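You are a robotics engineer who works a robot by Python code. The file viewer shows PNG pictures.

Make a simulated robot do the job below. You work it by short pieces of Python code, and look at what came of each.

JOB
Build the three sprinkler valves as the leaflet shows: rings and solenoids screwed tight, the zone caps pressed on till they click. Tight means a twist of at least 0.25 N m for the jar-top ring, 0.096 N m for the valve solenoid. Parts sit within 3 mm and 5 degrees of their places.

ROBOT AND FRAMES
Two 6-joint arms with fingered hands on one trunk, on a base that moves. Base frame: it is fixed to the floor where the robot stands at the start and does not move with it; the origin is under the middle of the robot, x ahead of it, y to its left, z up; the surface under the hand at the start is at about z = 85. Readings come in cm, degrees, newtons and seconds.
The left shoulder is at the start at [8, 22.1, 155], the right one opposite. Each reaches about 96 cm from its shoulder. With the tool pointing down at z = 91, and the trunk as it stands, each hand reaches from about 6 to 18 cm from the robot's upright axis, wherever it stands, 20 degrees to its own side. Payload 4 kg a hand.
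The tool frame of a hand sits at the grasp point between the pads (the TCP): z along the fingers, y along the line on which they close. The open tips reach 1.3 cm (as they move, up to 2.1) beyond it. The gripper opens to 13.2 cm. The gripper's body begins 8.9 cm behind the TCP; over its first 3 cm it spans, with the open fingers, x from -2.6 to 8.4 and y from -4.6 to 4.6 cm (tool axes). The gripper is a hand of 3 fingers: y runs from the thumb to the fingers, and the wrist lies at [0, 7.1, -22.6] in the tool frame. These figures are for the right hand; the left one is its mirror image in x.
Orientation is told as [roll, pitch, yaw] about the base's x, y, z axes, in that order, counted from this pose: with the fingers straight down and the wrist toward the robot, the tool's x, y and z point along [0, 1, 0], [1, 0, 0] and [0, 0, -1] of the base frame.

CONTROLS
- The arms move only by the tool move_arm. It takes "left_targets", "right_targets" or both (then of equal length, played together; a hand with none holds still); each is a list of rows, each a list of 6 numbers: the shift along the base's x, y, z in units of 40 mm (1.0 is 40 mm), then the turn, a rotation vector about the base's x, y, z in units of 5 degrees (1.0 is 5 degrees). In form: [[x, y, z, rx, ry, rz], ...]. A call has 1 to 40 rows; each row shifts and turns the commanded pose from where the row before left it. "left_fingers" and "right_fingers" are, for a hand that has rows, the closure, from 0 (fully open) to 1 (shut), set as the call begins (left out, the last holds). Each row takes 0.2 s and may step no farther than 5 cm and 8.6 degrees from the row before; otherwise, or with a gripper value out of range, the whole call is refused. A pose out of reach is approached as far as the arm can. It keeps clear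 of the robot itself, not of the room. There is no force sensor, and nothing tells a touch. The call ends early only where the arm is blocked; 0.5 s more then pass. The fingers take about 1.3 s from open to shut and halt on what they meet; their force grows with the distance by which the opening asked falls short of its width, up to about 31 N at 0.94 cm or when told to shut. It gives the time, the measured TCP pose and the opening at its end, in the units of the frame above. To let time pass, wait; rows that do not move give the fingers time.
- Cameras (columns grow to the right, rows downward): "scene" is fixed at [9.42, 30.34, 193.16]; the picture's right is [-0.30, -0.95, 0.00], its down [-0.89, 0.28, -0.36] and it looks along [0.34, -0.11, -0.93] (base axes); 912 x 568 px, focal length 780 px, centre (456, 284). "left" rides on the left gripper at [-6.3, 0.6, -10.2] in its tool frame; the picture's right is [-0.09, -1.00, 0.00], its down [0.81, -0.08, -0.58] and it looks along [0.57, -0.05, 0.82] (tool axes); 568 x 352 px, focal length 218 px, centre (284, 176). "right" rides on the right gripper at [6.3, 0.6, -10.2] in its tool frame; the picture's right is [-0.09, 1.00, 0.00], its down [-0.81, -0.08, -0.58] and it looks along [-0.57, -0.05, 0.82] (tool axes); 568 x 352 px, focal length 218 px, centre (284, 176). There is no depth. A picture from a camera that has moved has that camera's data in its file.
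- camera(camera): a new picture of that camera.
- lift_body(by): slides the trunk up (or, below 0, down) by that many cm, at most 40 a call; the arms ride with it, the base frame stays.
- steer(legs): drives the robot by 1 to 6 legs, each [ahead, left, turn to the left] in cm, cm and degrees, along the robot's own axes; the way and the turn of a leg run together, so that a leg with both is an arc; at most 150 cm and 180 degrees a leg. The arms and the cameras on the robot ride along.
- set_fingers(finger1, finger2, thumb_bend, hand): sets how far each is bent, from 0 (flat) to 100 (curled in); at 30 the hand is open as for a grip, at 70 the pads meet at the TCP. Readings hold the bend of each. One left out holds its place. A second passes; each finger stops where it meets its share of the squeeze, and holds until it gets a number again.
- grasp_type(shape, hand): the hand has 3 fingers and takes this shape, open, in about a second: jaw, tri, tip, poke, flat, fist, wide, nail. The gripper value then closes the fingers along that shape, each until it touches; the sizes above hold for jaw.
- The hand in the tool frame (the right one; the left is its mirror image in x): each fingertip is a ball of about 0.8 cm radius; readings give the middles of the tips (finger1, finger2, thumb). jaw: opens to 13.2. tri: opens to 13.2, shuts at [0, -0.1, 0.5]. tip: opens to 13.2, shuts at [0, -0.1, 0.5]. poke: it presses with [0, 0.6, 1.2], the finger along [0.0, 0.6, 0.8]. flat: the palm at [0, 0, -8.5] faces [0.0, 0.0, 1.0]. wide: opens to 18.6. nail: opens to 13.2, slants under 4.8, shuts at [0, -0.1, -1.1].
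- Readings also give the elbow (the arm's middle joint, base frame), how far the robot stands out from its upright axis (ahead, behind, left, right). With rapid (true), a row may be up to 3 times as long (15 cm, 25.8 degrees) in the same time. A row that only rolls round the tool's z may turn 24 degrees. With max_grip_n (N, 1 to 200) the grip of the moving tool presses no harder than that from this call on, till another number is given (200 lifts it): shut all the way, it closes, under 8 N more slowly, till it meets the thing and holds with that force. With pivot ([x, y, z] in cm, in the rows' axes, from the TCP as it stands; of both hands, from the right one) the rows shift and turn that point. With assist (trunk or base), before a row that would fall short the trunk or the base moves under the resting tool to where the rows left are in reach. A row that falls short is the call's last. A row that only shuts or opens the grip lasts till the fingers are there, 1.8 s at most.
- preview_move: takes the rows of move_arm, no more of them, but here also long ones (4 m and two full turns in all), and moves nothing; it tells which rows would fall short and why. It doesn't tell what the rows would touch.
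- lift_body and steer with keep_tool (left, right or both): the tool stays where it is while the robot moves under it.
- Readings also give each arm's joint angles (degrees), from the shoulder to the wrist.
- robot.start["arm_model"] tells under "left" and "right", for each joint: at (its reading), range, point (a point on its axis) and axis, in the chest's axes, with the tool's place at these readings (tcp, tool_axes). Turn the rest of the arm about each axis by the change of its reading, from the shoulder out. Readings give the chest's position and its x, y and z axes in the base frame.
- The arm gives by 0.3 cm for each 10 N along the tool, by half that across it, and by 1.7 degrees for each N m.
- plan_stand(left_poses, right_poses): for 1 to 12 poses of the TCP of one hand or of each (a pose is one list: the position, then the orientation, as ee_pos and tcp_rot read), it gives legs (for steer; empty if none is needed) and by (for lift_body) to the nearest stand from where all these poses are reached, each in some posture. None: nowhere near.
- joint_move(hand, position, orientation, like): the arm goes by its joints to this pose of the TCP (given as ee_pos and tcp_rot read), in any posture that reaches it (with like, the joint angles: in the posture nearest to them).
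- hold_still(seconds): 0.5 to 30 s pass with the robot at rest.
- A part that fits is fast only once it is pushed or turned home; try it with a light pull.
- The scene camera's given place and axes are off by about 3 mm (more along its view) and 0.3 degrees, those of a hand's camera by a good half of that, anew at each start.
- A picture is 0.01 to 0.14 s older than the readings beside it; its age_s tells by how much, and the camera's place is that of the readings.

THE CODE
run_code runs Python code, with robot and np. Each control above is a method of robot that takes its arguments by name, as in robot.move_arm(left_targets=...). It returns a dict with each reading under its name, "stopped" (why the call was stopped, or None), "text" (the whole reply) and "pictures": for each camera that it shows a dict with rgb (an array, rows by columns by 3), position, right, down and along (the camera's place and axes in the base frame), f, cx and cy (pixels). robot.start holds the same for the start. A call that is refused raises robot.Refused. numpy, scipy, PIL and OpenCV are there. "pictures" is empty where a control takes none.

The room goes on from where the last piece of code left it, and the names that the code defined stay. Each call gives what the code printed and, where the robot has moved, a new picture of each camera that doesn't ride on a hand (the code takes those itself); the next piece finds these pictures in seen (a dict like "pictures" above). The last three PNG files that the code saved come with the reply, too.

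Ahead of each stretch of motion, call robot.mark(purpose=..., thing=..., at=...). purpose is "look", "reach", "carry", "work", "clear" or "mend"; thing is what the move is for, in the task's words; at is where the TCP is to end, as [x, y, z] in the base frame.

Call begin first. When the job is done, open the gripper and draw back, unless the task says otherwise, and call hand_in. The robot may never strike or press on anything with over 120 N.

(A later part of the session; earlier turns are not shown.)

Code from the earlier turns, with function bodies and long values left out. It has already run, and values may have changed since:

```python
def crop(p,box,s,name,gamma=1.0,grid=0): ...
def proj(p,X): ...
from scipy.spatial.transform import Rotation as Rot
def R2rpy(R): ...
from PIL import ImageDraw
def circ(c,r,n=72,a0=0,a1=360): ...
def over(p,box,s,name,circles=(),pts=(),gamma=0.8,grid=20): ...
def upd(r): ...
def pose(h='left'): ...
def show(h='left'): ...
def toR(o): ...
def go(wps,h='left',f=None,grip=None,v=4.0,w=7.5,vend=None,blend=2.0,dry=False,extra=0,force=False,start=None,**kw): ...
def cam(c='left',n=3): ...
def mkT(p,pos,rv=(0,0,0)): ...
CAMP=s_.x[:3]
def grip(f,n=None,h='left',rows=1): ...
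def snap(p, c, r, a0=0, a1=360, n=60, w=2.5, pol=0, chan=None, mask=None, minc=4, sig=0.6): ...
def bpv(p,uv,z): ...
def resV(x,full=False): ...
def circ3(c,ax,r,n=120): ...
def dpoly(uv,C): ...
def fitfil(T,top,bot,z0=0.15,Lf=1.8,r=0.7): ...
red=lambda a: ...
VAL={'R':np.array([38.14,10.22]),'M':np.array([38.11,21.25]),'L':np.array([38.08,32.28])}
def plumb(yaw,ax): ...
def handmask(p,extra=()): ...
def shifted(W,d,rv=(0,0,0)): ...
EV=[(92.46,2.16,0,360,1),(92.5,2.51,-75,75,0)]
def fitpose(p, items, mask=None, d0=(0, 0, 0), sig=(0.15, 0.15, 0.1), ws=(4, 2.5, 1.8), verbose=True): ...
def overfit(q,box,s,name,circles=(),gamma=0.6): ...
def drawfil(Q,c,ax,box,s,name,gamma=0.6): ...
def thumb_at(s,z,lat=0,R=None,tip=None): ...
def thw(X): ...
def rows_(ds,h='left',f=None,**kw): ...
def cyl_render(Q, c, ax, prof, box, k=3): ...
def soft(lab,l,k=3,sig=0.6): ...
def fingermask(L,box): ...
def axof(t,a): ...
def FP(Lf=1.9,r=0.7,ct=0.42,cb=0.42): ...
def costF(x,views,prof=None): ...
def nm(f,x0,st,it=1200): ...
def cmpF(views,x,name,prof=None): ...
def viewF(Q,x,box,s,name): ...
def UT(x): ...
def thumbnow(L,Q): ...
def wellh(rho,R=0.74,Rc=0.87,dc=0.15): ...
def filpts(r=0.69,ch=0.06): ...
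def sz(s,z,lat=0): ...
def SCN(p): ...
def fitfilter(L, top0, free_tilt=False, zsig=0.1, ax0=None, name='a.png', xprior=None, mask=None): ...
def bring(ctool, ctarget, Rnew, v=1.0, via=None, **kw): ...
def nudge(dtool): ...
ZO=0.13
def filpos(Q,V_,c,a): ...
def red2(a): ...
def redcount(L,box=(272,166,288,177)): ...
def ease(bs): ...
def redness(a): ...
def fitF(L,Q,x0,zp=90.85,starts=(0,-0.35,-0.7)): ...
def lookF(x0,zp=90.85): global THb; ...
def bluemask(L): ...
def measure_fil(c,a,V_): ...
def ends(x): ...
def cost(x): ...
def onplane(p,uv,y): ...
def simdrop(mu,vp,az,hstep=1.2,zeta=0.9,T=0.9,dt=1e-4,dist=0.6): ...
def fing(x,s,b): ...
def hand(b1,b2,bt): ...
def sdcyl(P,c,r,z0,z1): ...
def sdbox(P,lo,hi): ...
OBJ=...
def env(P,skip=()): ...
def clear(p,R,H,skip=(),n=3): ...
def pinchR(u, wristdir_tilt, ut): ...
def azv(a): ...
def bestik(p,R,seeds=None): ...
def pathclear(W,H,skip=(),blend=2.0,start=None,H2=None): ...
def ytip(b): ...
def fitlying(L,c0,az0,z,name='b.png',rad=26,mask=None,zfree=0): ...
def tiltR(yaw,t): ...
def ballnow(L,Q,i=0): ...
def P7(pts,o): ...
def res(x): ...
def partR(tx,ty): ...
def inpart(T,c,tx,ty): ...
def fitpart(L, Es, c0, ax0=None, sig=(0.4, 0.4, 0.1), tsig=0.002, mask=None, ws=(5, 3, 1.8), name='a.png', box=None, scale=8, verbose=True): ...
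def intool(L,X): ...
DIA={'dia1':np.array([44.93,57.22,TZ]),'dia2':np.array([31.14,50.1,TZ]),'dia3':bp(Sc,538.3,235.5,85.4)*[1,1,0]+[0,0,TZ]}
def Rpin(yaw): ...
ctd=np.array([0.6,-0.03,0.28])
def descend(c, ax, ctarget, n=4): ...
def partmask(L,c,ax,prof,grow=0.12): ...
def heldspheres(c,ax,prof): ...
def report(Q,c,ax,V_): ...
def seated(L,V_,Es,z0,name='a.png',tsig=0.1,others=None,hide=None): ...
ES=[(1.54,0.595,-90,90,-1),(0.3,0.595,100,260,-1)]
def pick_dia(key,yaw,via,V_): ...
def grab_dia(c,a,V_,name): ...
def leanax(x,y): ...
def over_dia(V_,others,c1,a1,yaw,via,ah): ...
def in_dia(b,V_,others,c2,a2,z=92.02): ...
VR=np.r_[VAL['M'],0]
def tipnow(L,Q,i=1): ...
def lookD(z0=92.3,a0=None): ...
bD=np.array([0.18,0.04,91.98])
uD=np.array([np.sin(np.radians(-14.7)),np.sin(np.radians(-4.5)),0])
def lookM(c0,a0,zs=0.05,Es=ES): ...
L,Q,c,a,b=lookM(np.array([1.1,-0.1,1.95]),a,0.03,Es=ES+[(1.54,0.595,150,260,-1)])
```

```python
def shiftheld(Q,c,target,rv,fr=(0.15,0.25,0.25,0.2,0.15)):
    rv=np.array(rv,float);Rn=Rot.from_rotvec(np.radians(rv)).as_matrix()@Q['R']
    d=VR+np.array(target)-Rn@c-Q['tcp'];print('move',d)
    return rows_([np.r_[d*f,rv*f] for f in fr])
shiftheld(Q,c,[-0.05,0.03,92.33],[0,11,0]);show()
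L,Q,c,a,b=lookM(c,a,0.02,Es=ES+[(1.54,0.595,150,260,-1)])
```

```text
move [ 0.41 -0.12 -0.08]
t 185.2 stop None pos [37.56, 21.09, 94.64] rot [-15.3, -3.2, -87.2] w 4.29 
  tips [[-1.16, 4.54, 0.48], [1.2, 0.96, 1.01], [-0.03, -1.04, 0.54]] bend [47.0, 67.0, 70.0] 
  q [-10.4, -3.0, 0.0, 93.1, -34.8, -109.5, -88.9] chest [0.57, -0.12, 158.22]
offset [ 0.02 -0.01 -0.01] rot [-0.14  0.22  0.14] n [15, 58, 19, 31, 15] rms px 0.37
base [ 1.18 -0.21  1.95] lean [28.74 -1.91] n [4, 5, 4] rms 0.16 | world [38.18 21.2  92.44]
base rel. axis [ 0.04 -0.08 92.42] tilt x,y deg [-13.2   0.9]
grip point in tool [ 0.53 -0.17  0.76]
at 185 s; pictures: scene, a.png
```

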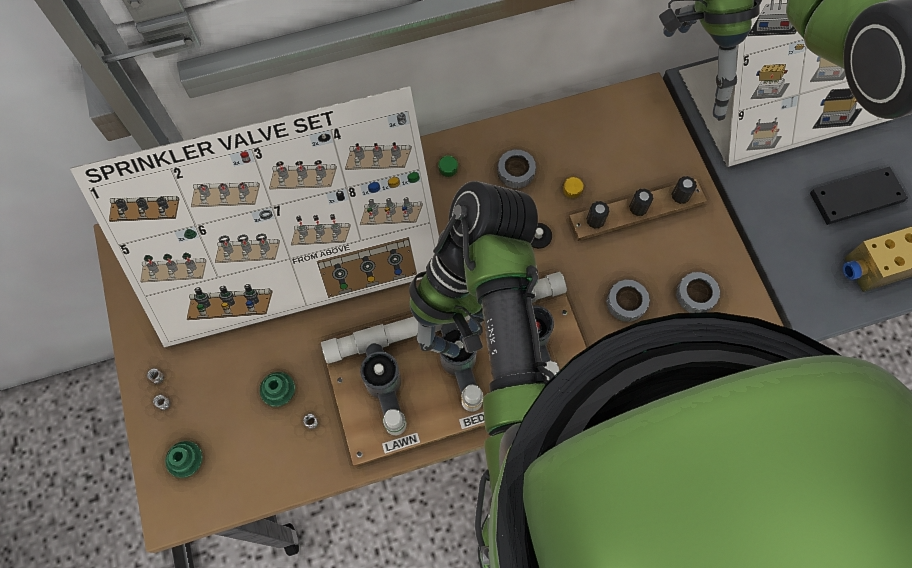

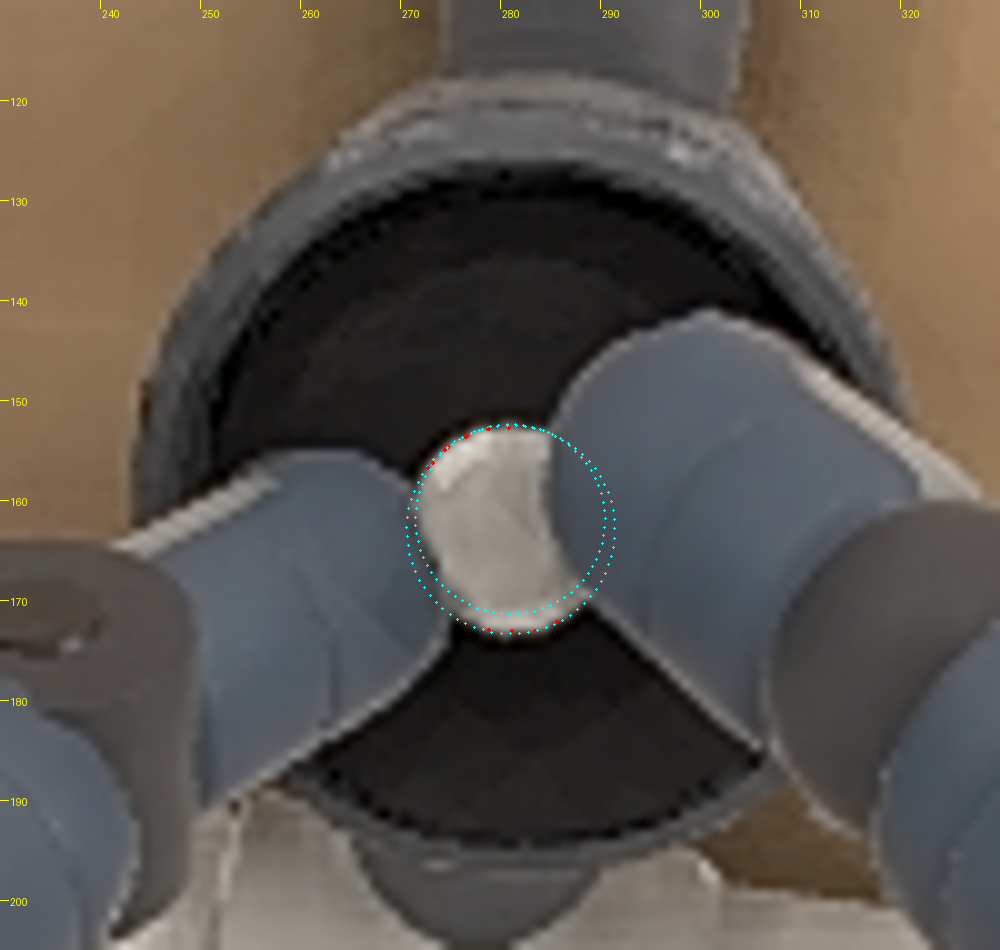

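```python
rows_([(-0.17,0.05,0)]);show()
L,Q,c,a,b=lookM(c,a,0.02,Es=ES+[(1.54,0.595,150,260,-1)])
q=inpart(mkT(L,CAMP),c,a[0]/a[2],a[1]/a[2])
im=over(Q,(230,110,330,205),11,None,circles=[(np.r_[VAL['M'],92.46],2.16),(np.r_[VAL['M'],92.2],2.16)],gamma=0.42);d=ImageDraw.Draw(im)
for u,v in (proj(q,circ(np.r_[0,0,0.3],2.09,72))-[230,110])*11:d.ellipse([u-1.5,v-1.5,u+1.5,v+1.5],fill=(255,0,0))
im.save('a.png')
```

```text
t 185.7 stop None pos [37.53, 21.13, 94.69] rot [-15.1, -3.3, -87.2] w 4.31 
  tips [[-1.16, 4.54, 0.48], [1.2, 0.96, 1.01], [0.03, -1.19, 0.59]] bend [47.0, 67.0, 70.0] 
  q [-10.3, -3.2, 0.0, 93.5, -34.8, -109.5, -89.0] chest [0.59, -0.14, 158.22]
offset [ 0.01 -0.04 -0.01] rot [-0.08  0.23  0.12] n [15, 57, 24, 30, 15] rms px 0.34
base [ 1.2  -0.19  1.95] lean [29.51 -1.16] n [5, 5, 5] rms 0.17 | world [38.18 21.23 92.49]
base rel. axis [ 0.03 -0.07 92.46] tilt x,y deg [-14.1   1.5]
grip point in tool [ 0.53 -0.17  0.77]
at 186 s; pictures: scene, a.png
```

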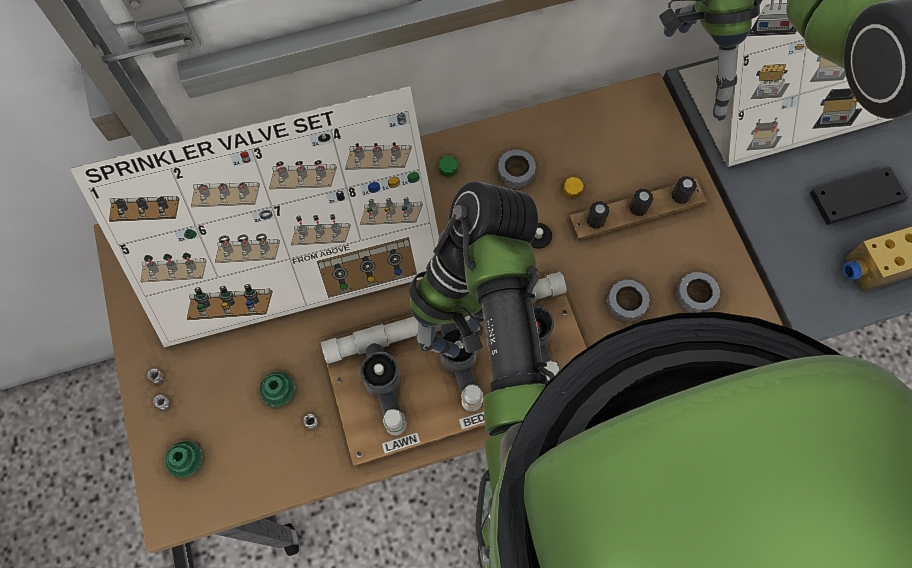

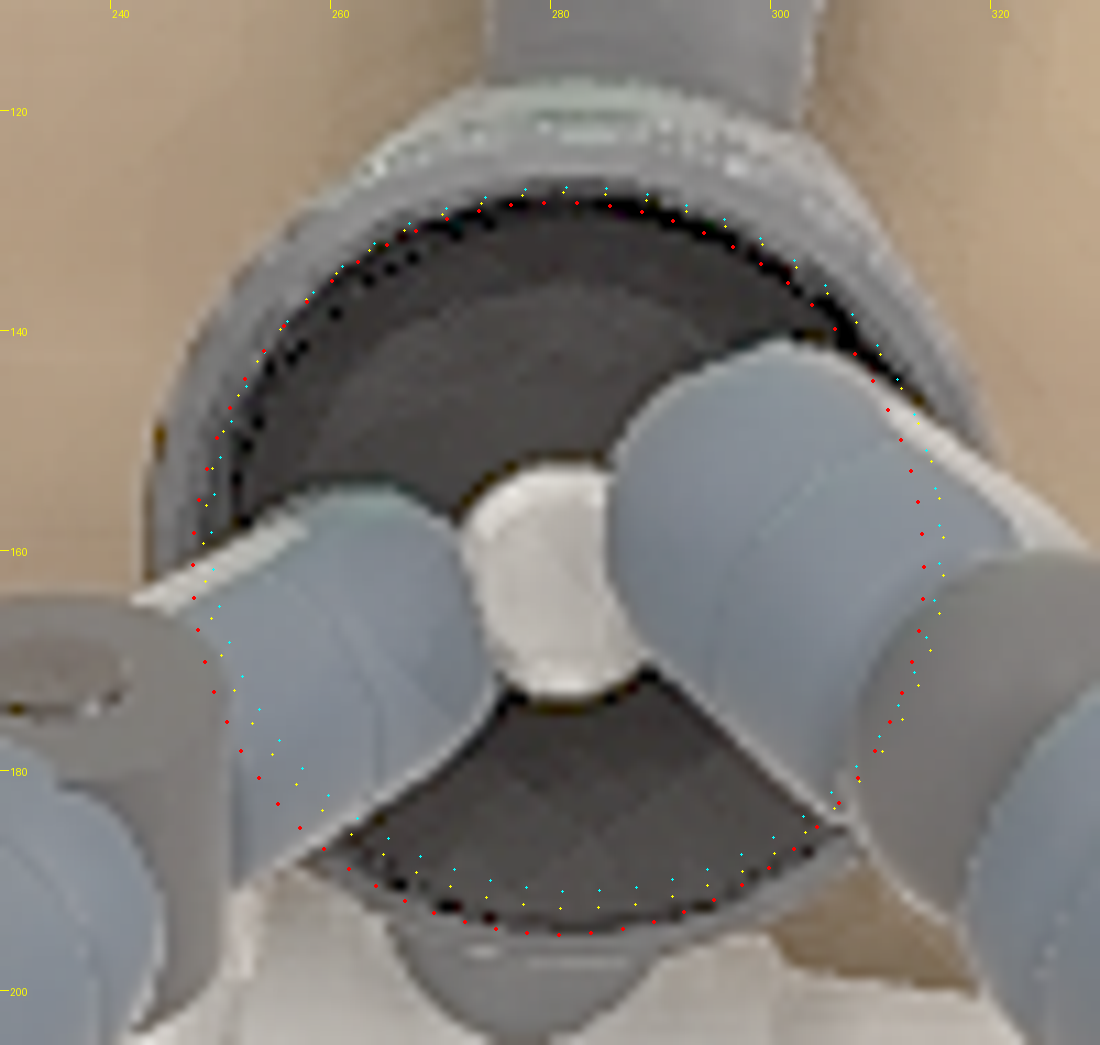

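```python
rows_([(0.02,0,-0.2),(0.03,0,-0.18),(0.04,0,-0.14),(0.05,0,-0.12)]);show()
L,Q,c,a,b=lookM(c,a,0.02,Es=ES+[(1.54,0.595,150,260,-1)])
im=over(Q,(230,110,330,205),11,None,circles=[(np.r_[VAL['M'],92.46],2.16),(np.r_[VAL['M'],92.5],2.51)],gamma=0.42);im.save('a.png')
```

```text
t 186.8 stop None pos [37.53, 21.07, 94.66] rot [-15.0, -3.3, -87.3] w 4.28 
  tips [[-1.16, 4.54, 0.48], [1.23, 0.9, 0.94], [-0.07, -1.04, 0.6]] bend [47.0, 67.0, 70.0] 
  q [-10.3, -3.0, 0.0, 92.8, -34.7, -109.0, -88.7] chest [0.19, -0.13, 158.27]
offset [ 0.06  0.02 -0.17] rot [-0.24  0.22  0.14] n [15, 58, 20, 30, 15] rms px 0.41
base [ 1.27 -0.17  1.95] lean [29.23 -1.25] n [5, 4, 4] rms 0.1 | world [38.25 21.14 92.44]
base rel. axis [ 0.15 -0.13 92.26] tilt x,y deg [-14.    1.6]
grip point in tool [ 0.6  -0.14  0.76]
at 187 s; pictures: scene, a.png
```

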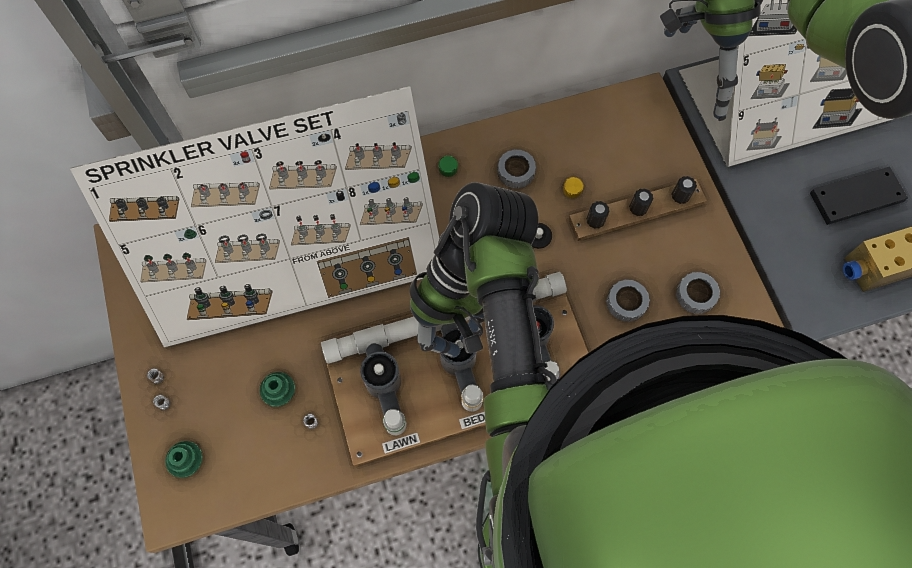

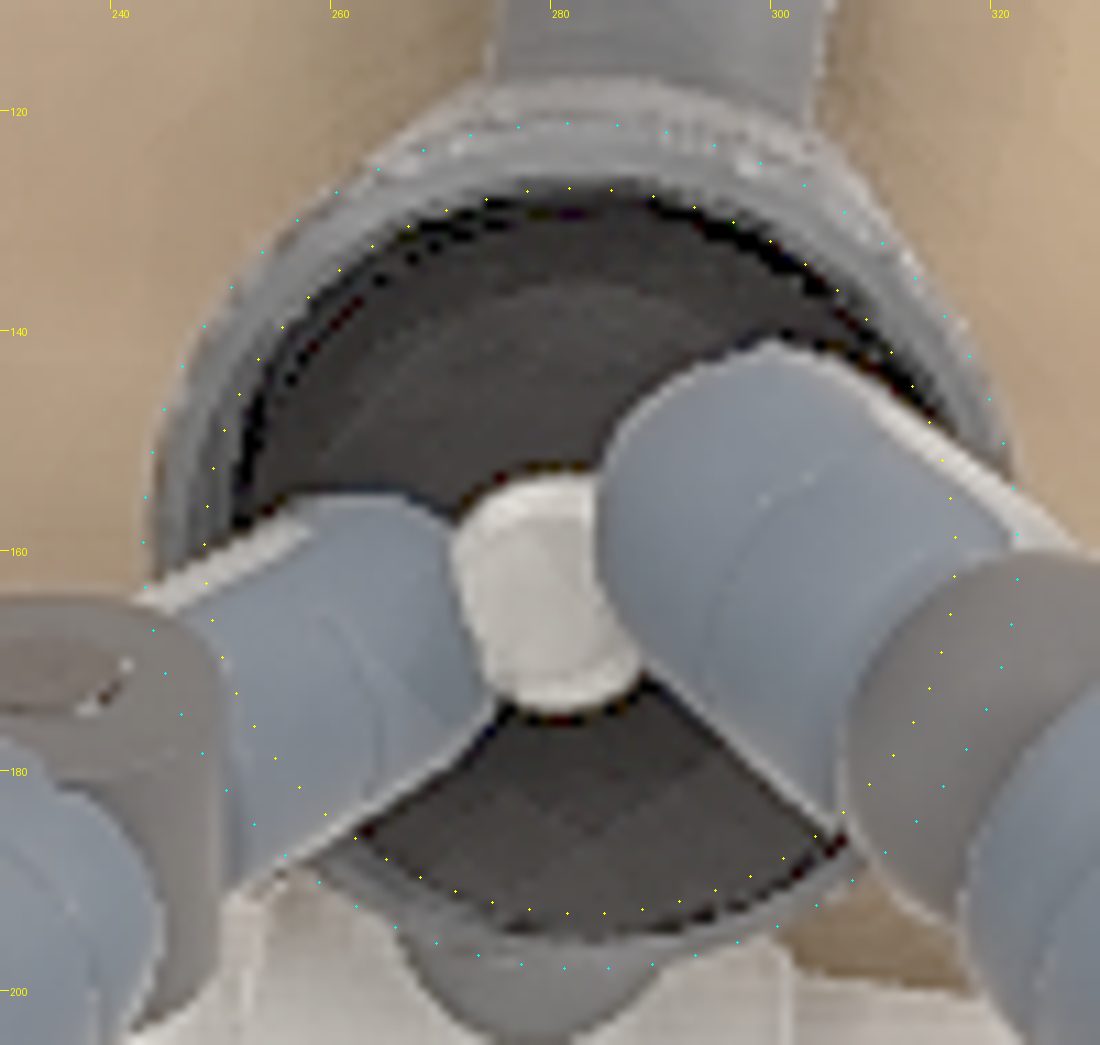

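```python
def discover(Q,b,u,im,box,s,col):
    u=u/np.linalg.norm(u);ex=np.cross([0,1,0],u);ex/=np.linalg.norm(ex);ey=np.cross(u,ex);d=ImageDraw.Draw(im)
    for z,r in((0.3,2.09),(1.54,0.595),(0.3,0.595)):
        P_=np.array([VR+b+u*z+r*(ex*np.cos(t)+ey*np.sin(t)) for t in np.radians(np.arange(0,360,5 if r>1 else 12))])
        for x,y in (proj(Q,P_)-box[:2])*s:d.ellipse([x-1.5,y-1.5,x+1.5,y+1.5],fill=col)
box=(230,110,330,205);im=crop(Q,box,11,None,0.42,10);discover(Q,bD,uD,im,box,11,(255,0,0));im.save('a.png')
S=cam('scene',6);Sc=SCN(S);box=(430,320,490,375);im=crop(Sc,box,16,None,0.55,10);discover(Sc,bD,uD,im,box,16,(255,0,0));im.save('s.png')
print(Q['tcp'],[ (Q['tcp']+Q['R']@t-VR).round(2) for t in L['tips']])
```

```text
[37.55 21.05 94.48] [array([-1.58, -4.8 , 94.6 ]), array([ 0.43, -1.13, 93.31]), array([-0.84,  0.79, 93.86])]
at 187 s; pictures: a.png, s.png
```

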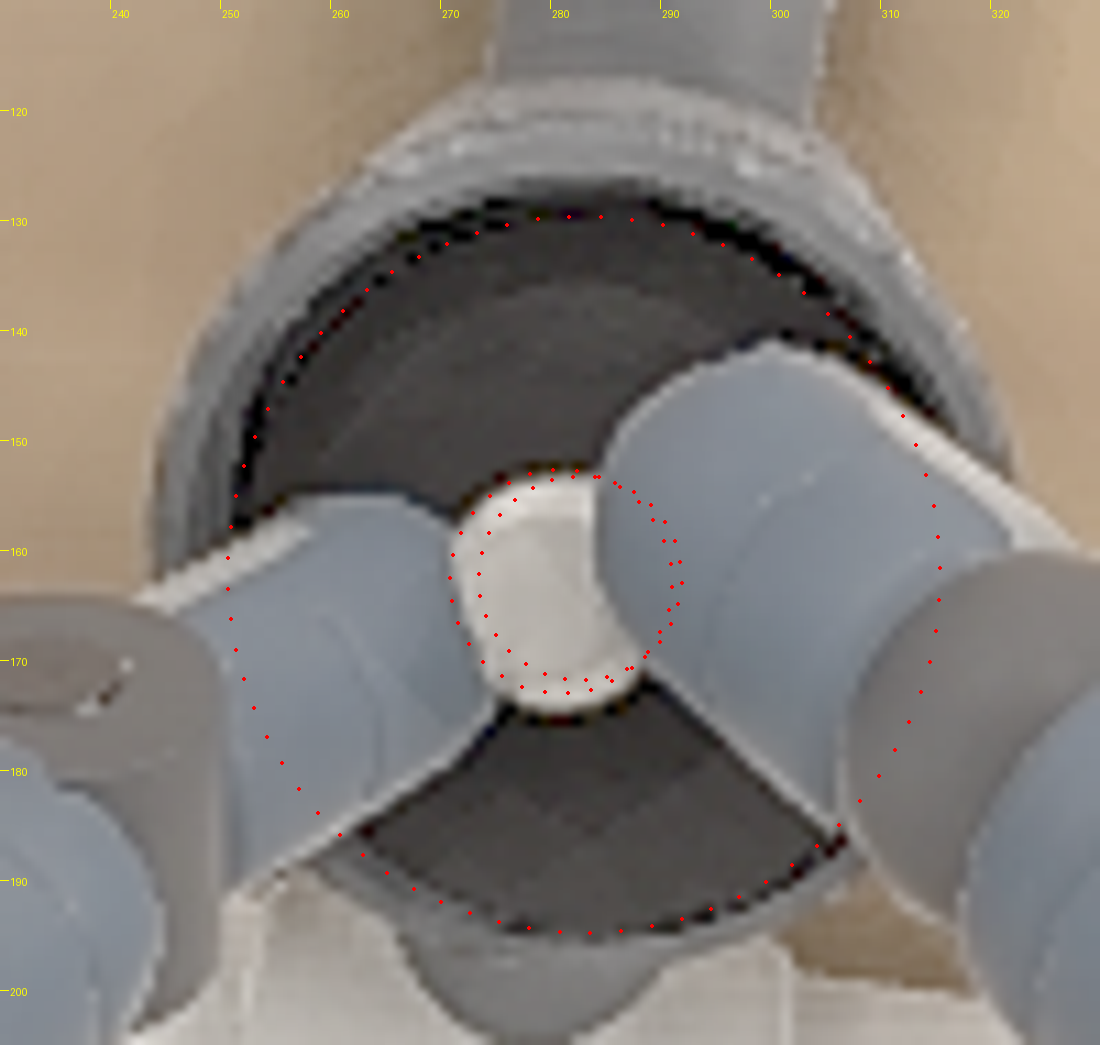

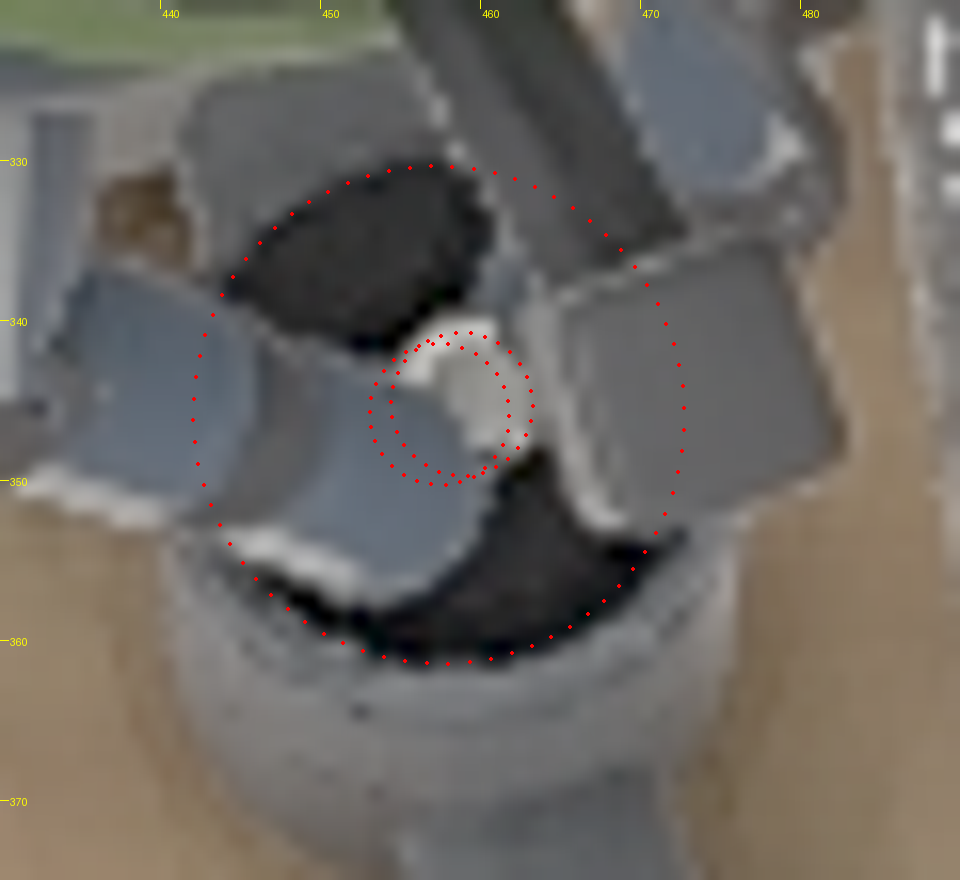

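```python
rows_([(-0.02,0.03,0.35),(0,0.03,0.45),(0.02,0,0.45),(0,0,0.25)]);show()
def lookM2(b0,u0,name='a.png'):
    L=cam(n=6);Q=fitpose(L,[(VAL['M'],[(92.46,2.16,110,250,1)]),(VAL['L'],EV),(VAL['R'],EV)],handmask(L))
    box=(230,110,330,205);im=crop(Q,box,11,None,0.42,10)
    if b0 is not None:discover(Q,b0,u0,im,box,11,(255,0,0))
    d=ImageDraw.Draw(im)
    for x,y in (proj(Q,circ(VR+[0,0,92.46],2.16,60))-box[:2])*11:d.ellipse([x-1,y-1,x+1,y+1],fill=(255,255,0))
    im.save(name);return L,Q
Qh=Q;cH=Qh['R'].T@(VR+bD-Qh['tcp']);uH=Qh['R'].T@uD;print(cH)
L,Q=lookM2(None,None);bb=Q['tcp']+Q['R']@cH-VR;print('if carried rigidly',bb)
L,Q=lookM2(bb,Q['R']@uH)
```

```text
t 188.2 stop None pos [37.48, 21.1, 95.49] rot [-15.2, -3.2, -87.2] w 4.15 
  tips [[-1.16, 4.54, 0.48], [1.17, 0.59, 1.12], [0.06, -1.02, 0.55]] bend [47.0, 68.0, 70.0] 
  q [-10.2, -3.2, 0.0, 94.9, -35.2, -110.5, -90.0] chest [0.34, -0.08, 158.27]
[ 1.38 -0.36  2.2 ]
offset [ 0.06  0.15 -0.01] rot [-0.23  0.14  0.07] n [19, 55, 22, 28, 15] rms px 0.5
if carried rigidly [ 0.14  0.2  92.98]
offset [ 0.06  0.15 -0.01] rot [-0.23  0.14  0.08] n [19, 55, 22, 28, 14] rms px 0.49
at 188 s; pictures: scene, a.png
```

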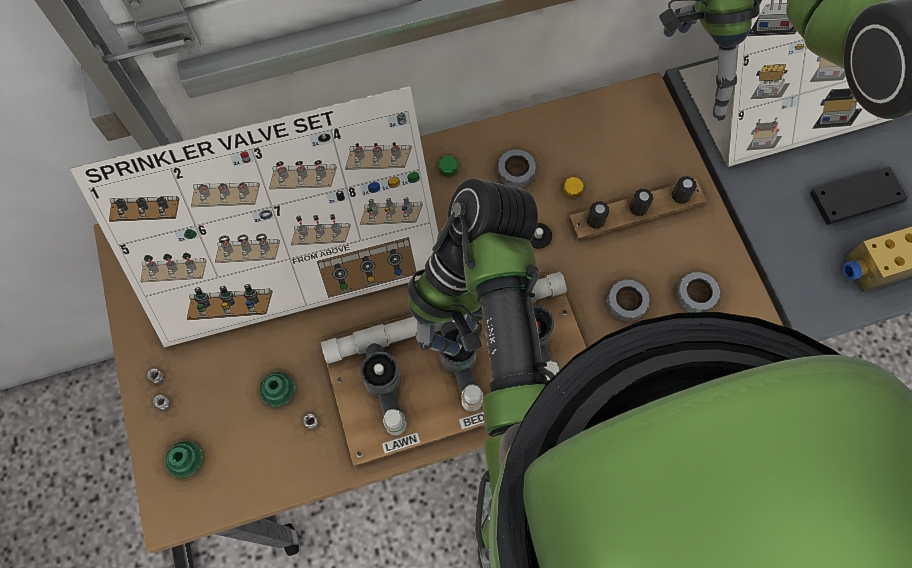

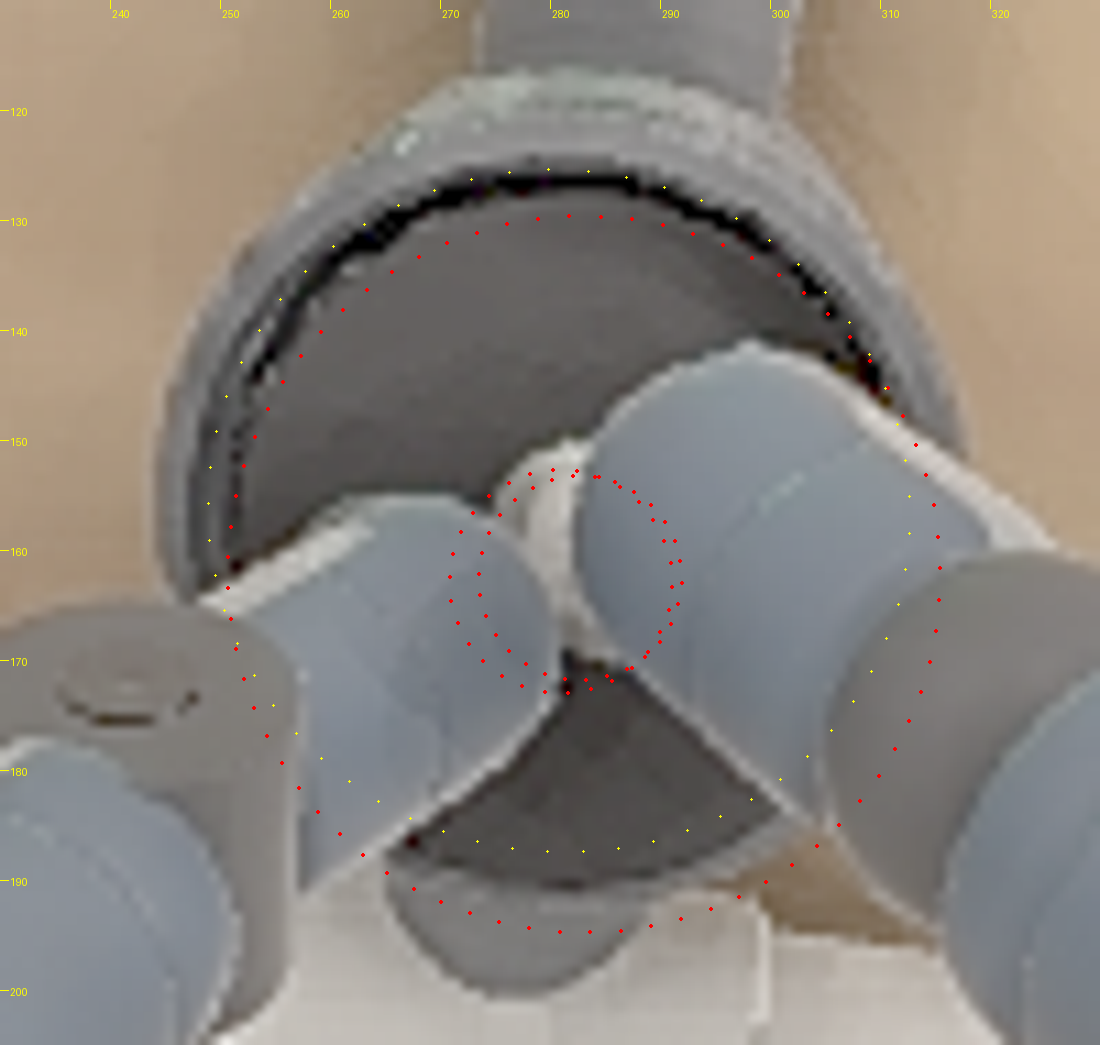

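```python
def alignR(u):
    u=np.array(u,float);u/=np.linalg.norm(u);v=np.cross([0,0,1.],u);s=np.linalg.norm(v)
    return Rot.from_rotvec(v/s*np.arcsin(s)).as_matrix() if s>1e-9 else np.eye(3)
bD=np.array([0.19,0.06,91.98])
Rn=alignR(uD)@Rpin(-102);print(R2rpy(Rn))
tn=VR+bD+1.62*uD-Rn@ctd;print(tn)
def rimclear(tcp,R,H):
    P=tcp+H[:,:3]@R.T-VR;r=np.hypot(P[:,0],P[:,1]);a=np.abs(r-2.38)-0.16;b=P[:,2]-92.5
    D=np.hypot(np.maximum(a,0),np.maximum(b,0))+np.minimum(np.maximum(a,b),0)-H[:,3];return [D[i*15:i*15+15].min().round(2) for i in range(3)]
print(rimclear(tn,Rn,hand(47,64.7,65.7)),clear(tn+[0,0,ZO],Rn,hand(47,64.7,65.7),skip=('vM',)))
off=np.array([0.06,0.06,-0.08])
robot.mark(purpose='mend',thing='diaphragm (middle valve)',at=list((tn-off).round(1)))
upd(robot.set_fingers(finger2=64.5,thumb_bend=65.5,hand='left'))
p,R=pose()
go([((p+tn-off+2.0*uD)/2+[0,0,0.3],Rot.from_matrix([R,Rn]).mean().as_matrix()),(tn-off+2.0*uD,Rn)],v=1.2,blend=0.5,vend=0.3);show()
L,Q=lookM2(bD,uD,'b.png')
c,a=fitpart(L,ES,Q['R'].T@(VR+bD-Q['tcp']),ax0=-Q['R'].T@uD,tsig=0.1,sig=(0.15,0.15,0.02),ws=(3,2,1.5),mask=bluemask(L)&handmask(L));b=report(Q,c,a,'M')
print('top in tool',c-1.62*a)
```

```text
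[  16.33    2.5  -102.48]
[37.24 21.29 93.64]
[np.float64(1.72), np.float64(-0.0), np.float64(0.19)] [(3.78, 'spM', 0), (3.95, 'vR', 1), (5.13, 'vL', 35)]
t 191.5 stop None pos [36.72, 20.94, 95.86] rot [16.4, 2.6, -102.3] w 4.82 
  tips [[-1.16, 4.54, 0.48], [1.25, 1.79, 0.59], [0.04, -1.66, 0.42]] bend [47.0, 64.0, 65.0] 
  q [-20.3, -24.6, 0.0, 111.8, -45.1, -81.0, -71.5] chest [0.4, 0.02, 158.22]
offset [-0.02  0.1  -0.1 ] rot [-0.11  0.3   0.08] n [23, 60, 22, 12, 2] rms px 0.27
base [ 0.19 -0.38  4.04] lean [-7.69  0.75] n [15, 13] rms 0.22 | world [38.13 21.2  92.06]
base rel. axis [-0.06  0.04 91.91] tilt x,y deg [-8.6  0.2]
top in tool [ 0.41 -0.4   2.43]
at 192 s; pictures: scene, b.png, a.png
```

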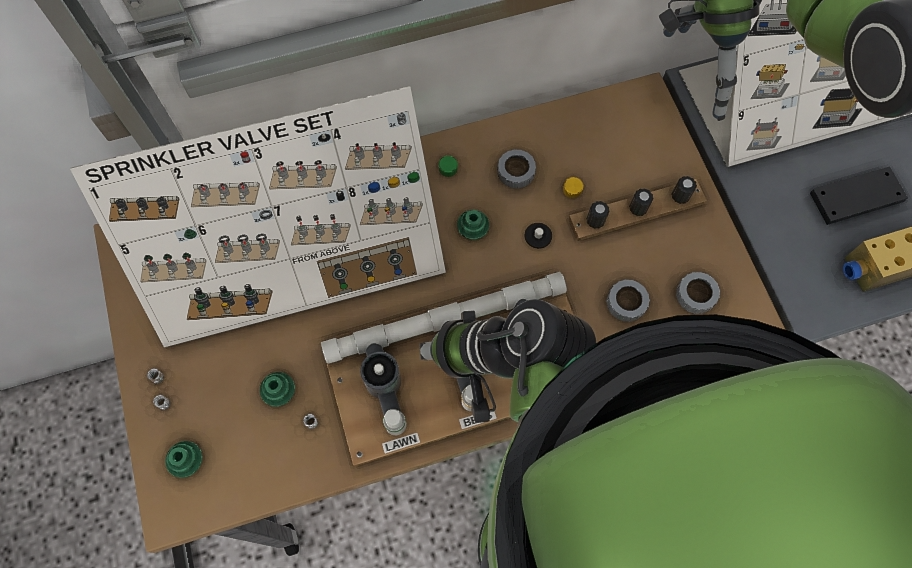

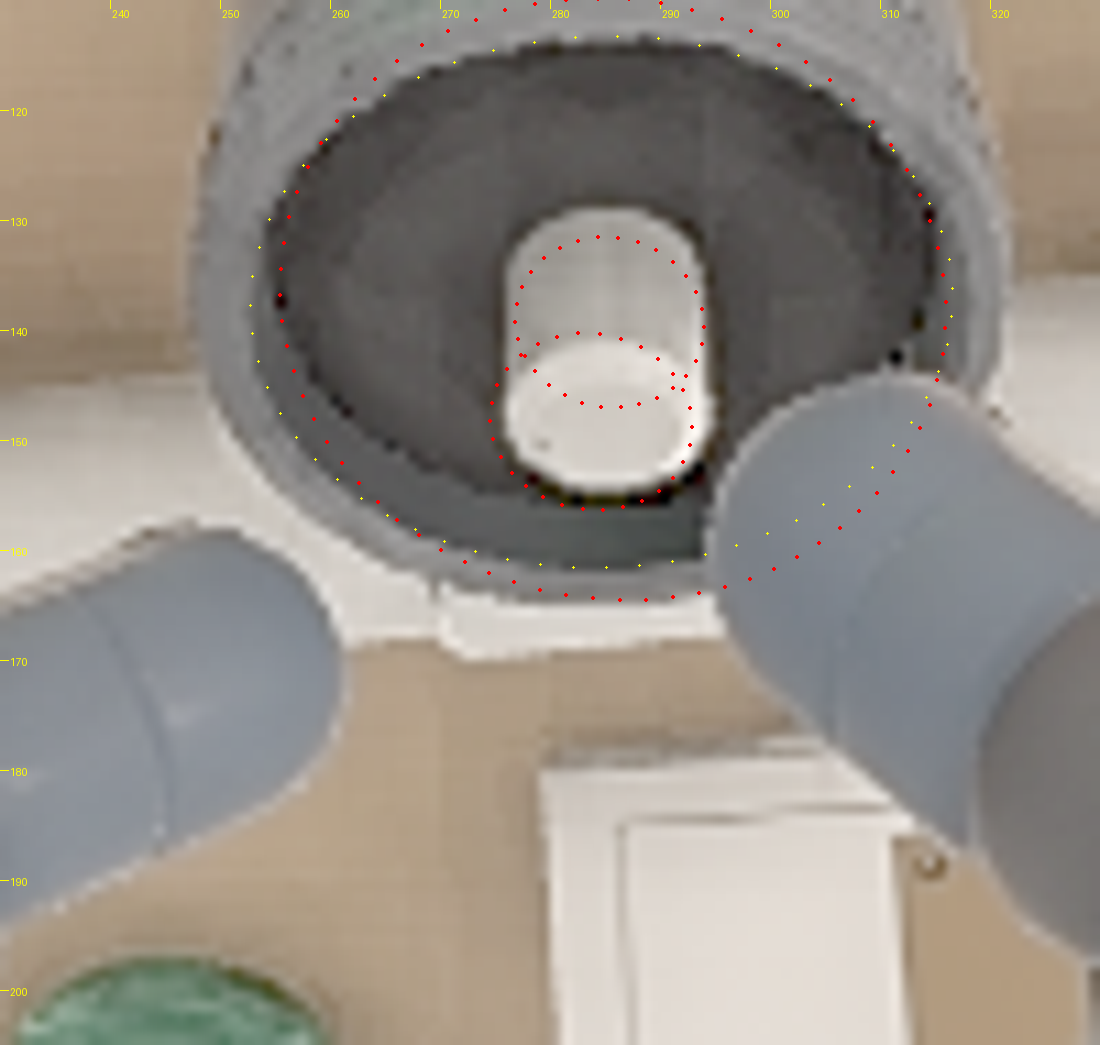

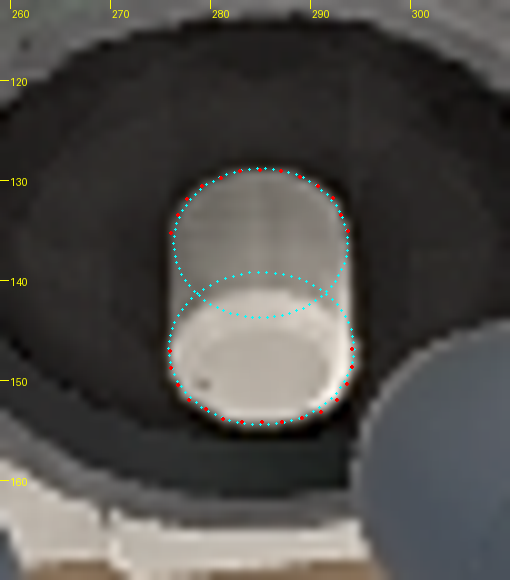

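```python
L=cam(n=8);Q=fitpose(L,[(VAL['M'],EV),(VAL['L'],EV)],handmask(L))
box=(240,105,330,175);im=crop(Q,box,12,None,0.42,10);discover(Q,np.array([0.03,0,91.55]),np.array([0,0,1.]),im,box,12,(255,0,0));im.save('b.png')
c,a=fitpart(L,ES+[(0.3,2.09,-80,80,1)],Q['R'].T@(VR+[0.03,0,91.55]-Q['tcp']),tsig=0.1,sig=(0.15,0.15,0.25),ws=(3,2,1.5),mask=bluemask(L)&handmask(L));b=report(Q,c,a,'M')
S=cam('scene',6);Sc=SCN(S);VR=np.r_[VAL['L'],0];box=(355,345,405,395);im=crop(Sc,box,14,None,0.5,10);discover(Sc,np.array([0.03,0,91.55]),np.array([0,0,1.]),im,box,14,(255,0,0));im.save('s.png');VR=np.r_[VAL['M'],0]
```

```text
offset [ 0.02  0.08 -0.11] rot [-0.    0.41  0.14] n [45, 15, 60, 22] rms px 0.26
base [ 0.2  -0.37  4.28] lean [-16.62   2.33] n [15, 13, 15] rms 0.19 | world [38.2  21.18 91.83]
base rel. axis [ 0.03  0.03 91.65] tilt x,y deg [ 0.5 -0.4]
at 192 s; pictures: b.png, a.png, s.png
```

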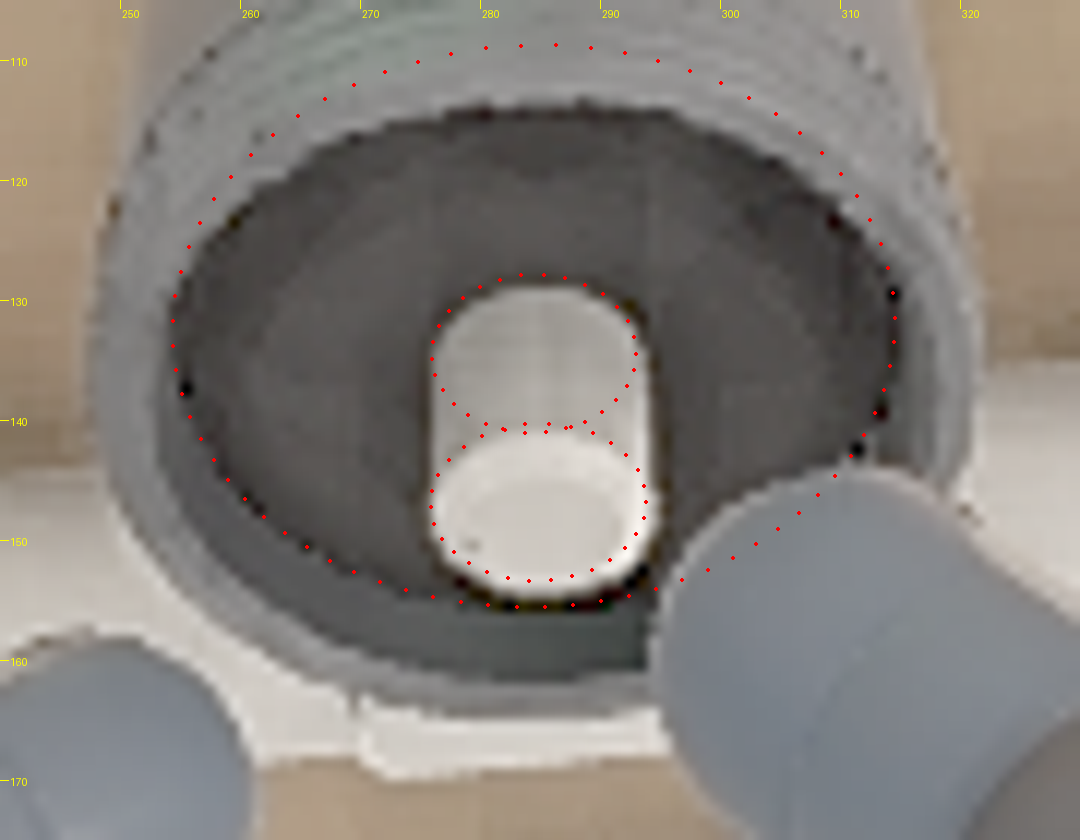

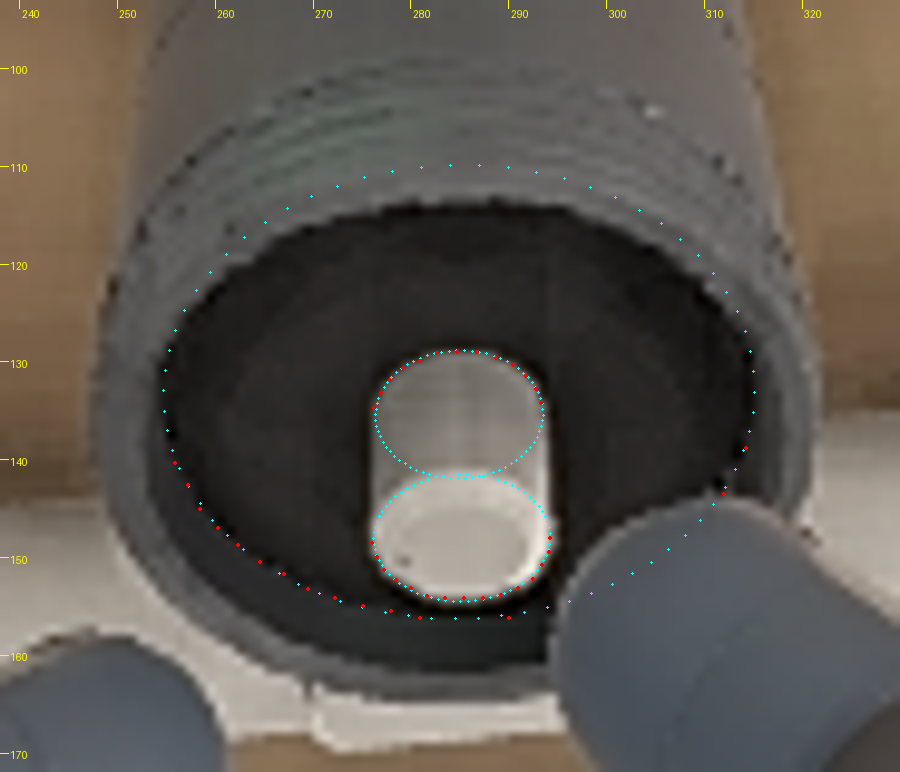

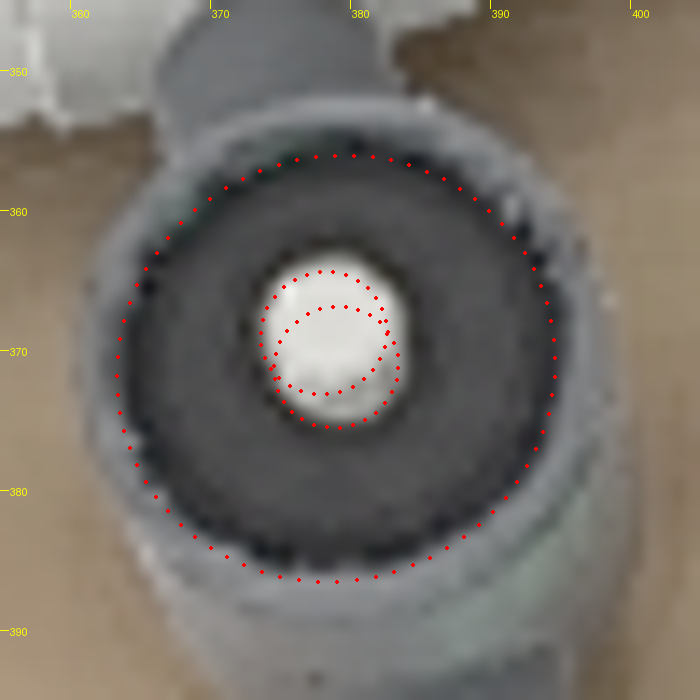

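```python
OBJ['vM']=(tuple(VAL['M']),[(2.6,92.5),(0.6,93.3)]);OBJ['vL']=(tuple(VAL['L']),[(2.6,92.5),(0.6,93.3)])
OBJ['rack']=((52.6,-3.2),[(1.9,86.5)])
for yaw in(-95,-105,-115,-125):
    Rd=Rpin(yaw);pd=DIA['dia3']+[0,0,1.6]-Rd@ctd;print(yaw,clear(pd,Rd,hand(47,63,63),skip=('dia3','table')))
c,a=pick_dia('dia3',-108,[([41,17.5,96.3],toR([9,-1,-104]))],'right')
```

```text
-95 [(0.31, 'rack', 0), (1.95, 'sol1', 4), (4.46, 'bon3', 35)]
-105 [(1.1, 'rack', 0), (2.63, 'sol1', 22), (3.91, 'bon3', 38)]
-115 [(1.87, 'rack', 17), (2.85, 'sol1', 22), (3.52, 'bon3', 38)]
-125 [(2.02, 'rack', 17), (2.8, 'board', 0), (3.15, 'pipe', 3)]
closest ((0.99, 'vM', 43), array([37.6, 20.2, 96. ]))
at grasp [(1.35, 'rack', 0), (2.68, 'sol1', 22), (3.77, 'bon3', 38)]
t 194.2 stop None pos [52.63, 3.87, 89.37] rot [2.7, -5.3, -108.3] w 2.29 
  tips [[-1.19, 1.92, 0.53], [1.22, 1.89, 0.53], [0.04, -1.94, 0.37]] bend [63.0, 63.0, 63.0] 
  q [-28.4, 17.2, 0.0, 60.6, -34.9, -83.5, -72.9] chest [0.58, -0.1, 158.13]
base [ 0.49 -0.37  4.08] lean [-2.71 -5.31] n [16, 25, 15, 13] rms 0.22 | world [53.28  3.65 85.3 ]
t 195.3 stop None pos [52.59, 3.8, 87.13] rot [2.6, -5.2, -108.3] w 2.29 
  tips [[-1.19, 1.92, 0.53], [1.22, 1.89, 0.53], [0.04, -1.94, 0.37]] bend [63.0, 63.0, 63.0] 
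  q [-28.5, 19.0, 0.0, 53.9, -35.3, -79.6, -70.0] chest [0.59, -0.1, 158.13]
base [ 0.55 -0.25  1.89] lean [-2.61 -5.21] n [14, 17, 15, 13] rms 0.23 | world [53.22  3.68 85.25]
top [ 0.62 -0.11  0.28]
at 195 s; pictures: scene, a.png
```

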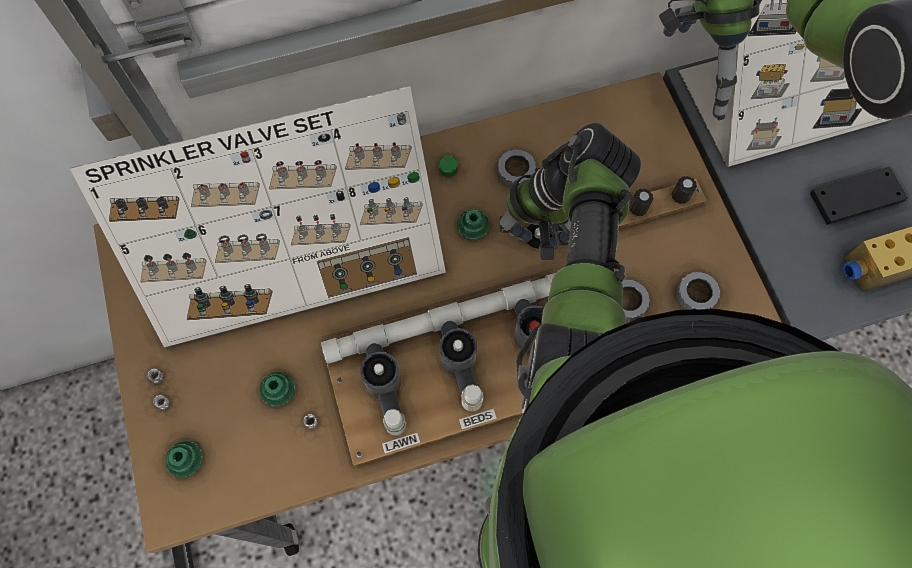

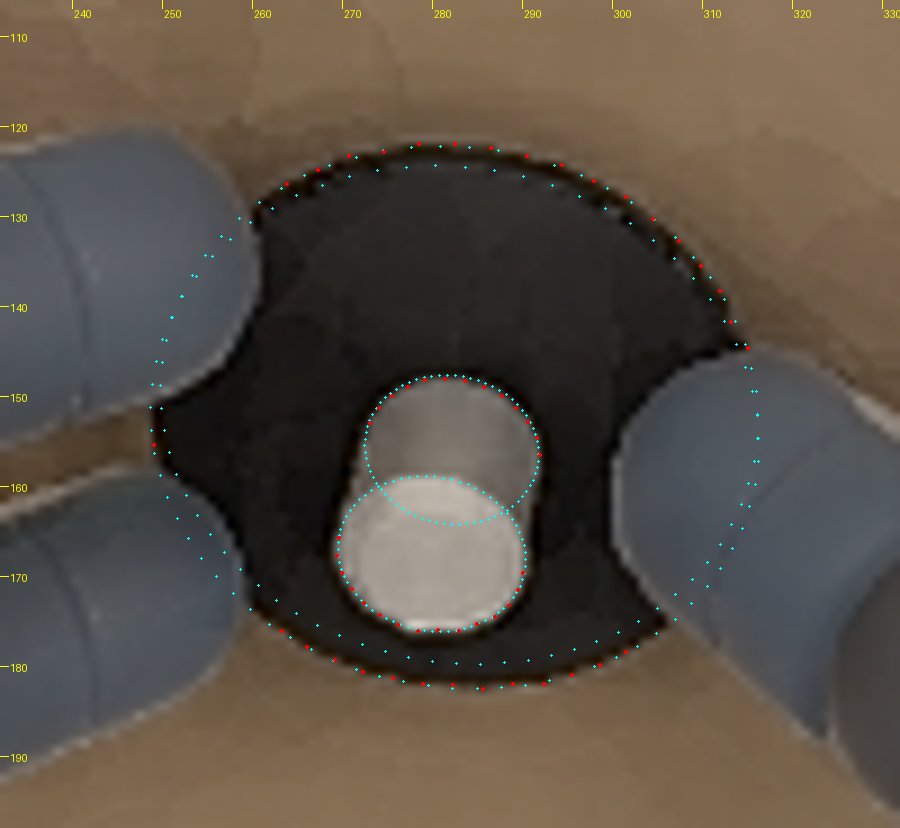

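```python
L,c1,a1=grab_dia(c,a,'R','right')
```

```text
t 196.6 stop None pos [52.6, 3.79, 87.18] rot [2.8, -5.4, -108.2] w 4.02 
  tips [[-1.22, 4.57, 0.54], [1.24, 1.25, 0.72], [-0.04, -0.74, 0.28]] bend [47.0, 67.0, 71.0] 
  q [-28.4, 19.0, 0.0, 54.1, -35.3, -79.6, -70.1] chest [0.56, -0.09, 158.13]
t 197.7 stop None pos [52.59, 3.89, 88.75] rot [2.8, -5.4, -108.2] w 3.95 
  tips [[-1.22, 4.57, 0.54], [1.18, 1.36, 0.82], [-0.04, -0.74, 0.28]] bend [47.0, 66.0, 73.0] 
  q [-28.4, 17.7, 0.0, 58.6, -35.0, -82.4, -72.1] chest [0.57, -0.1, 158.13]
base [ 0.45 -0.25  1.84] lean [ -8.58 -15.91] n [12, 22, 6, 4] rms 0.22 | world [53.13  3.79 86.92]
top [0.69 0.19 0.3 ]
at 198 s; pictures: scene, a.png
```

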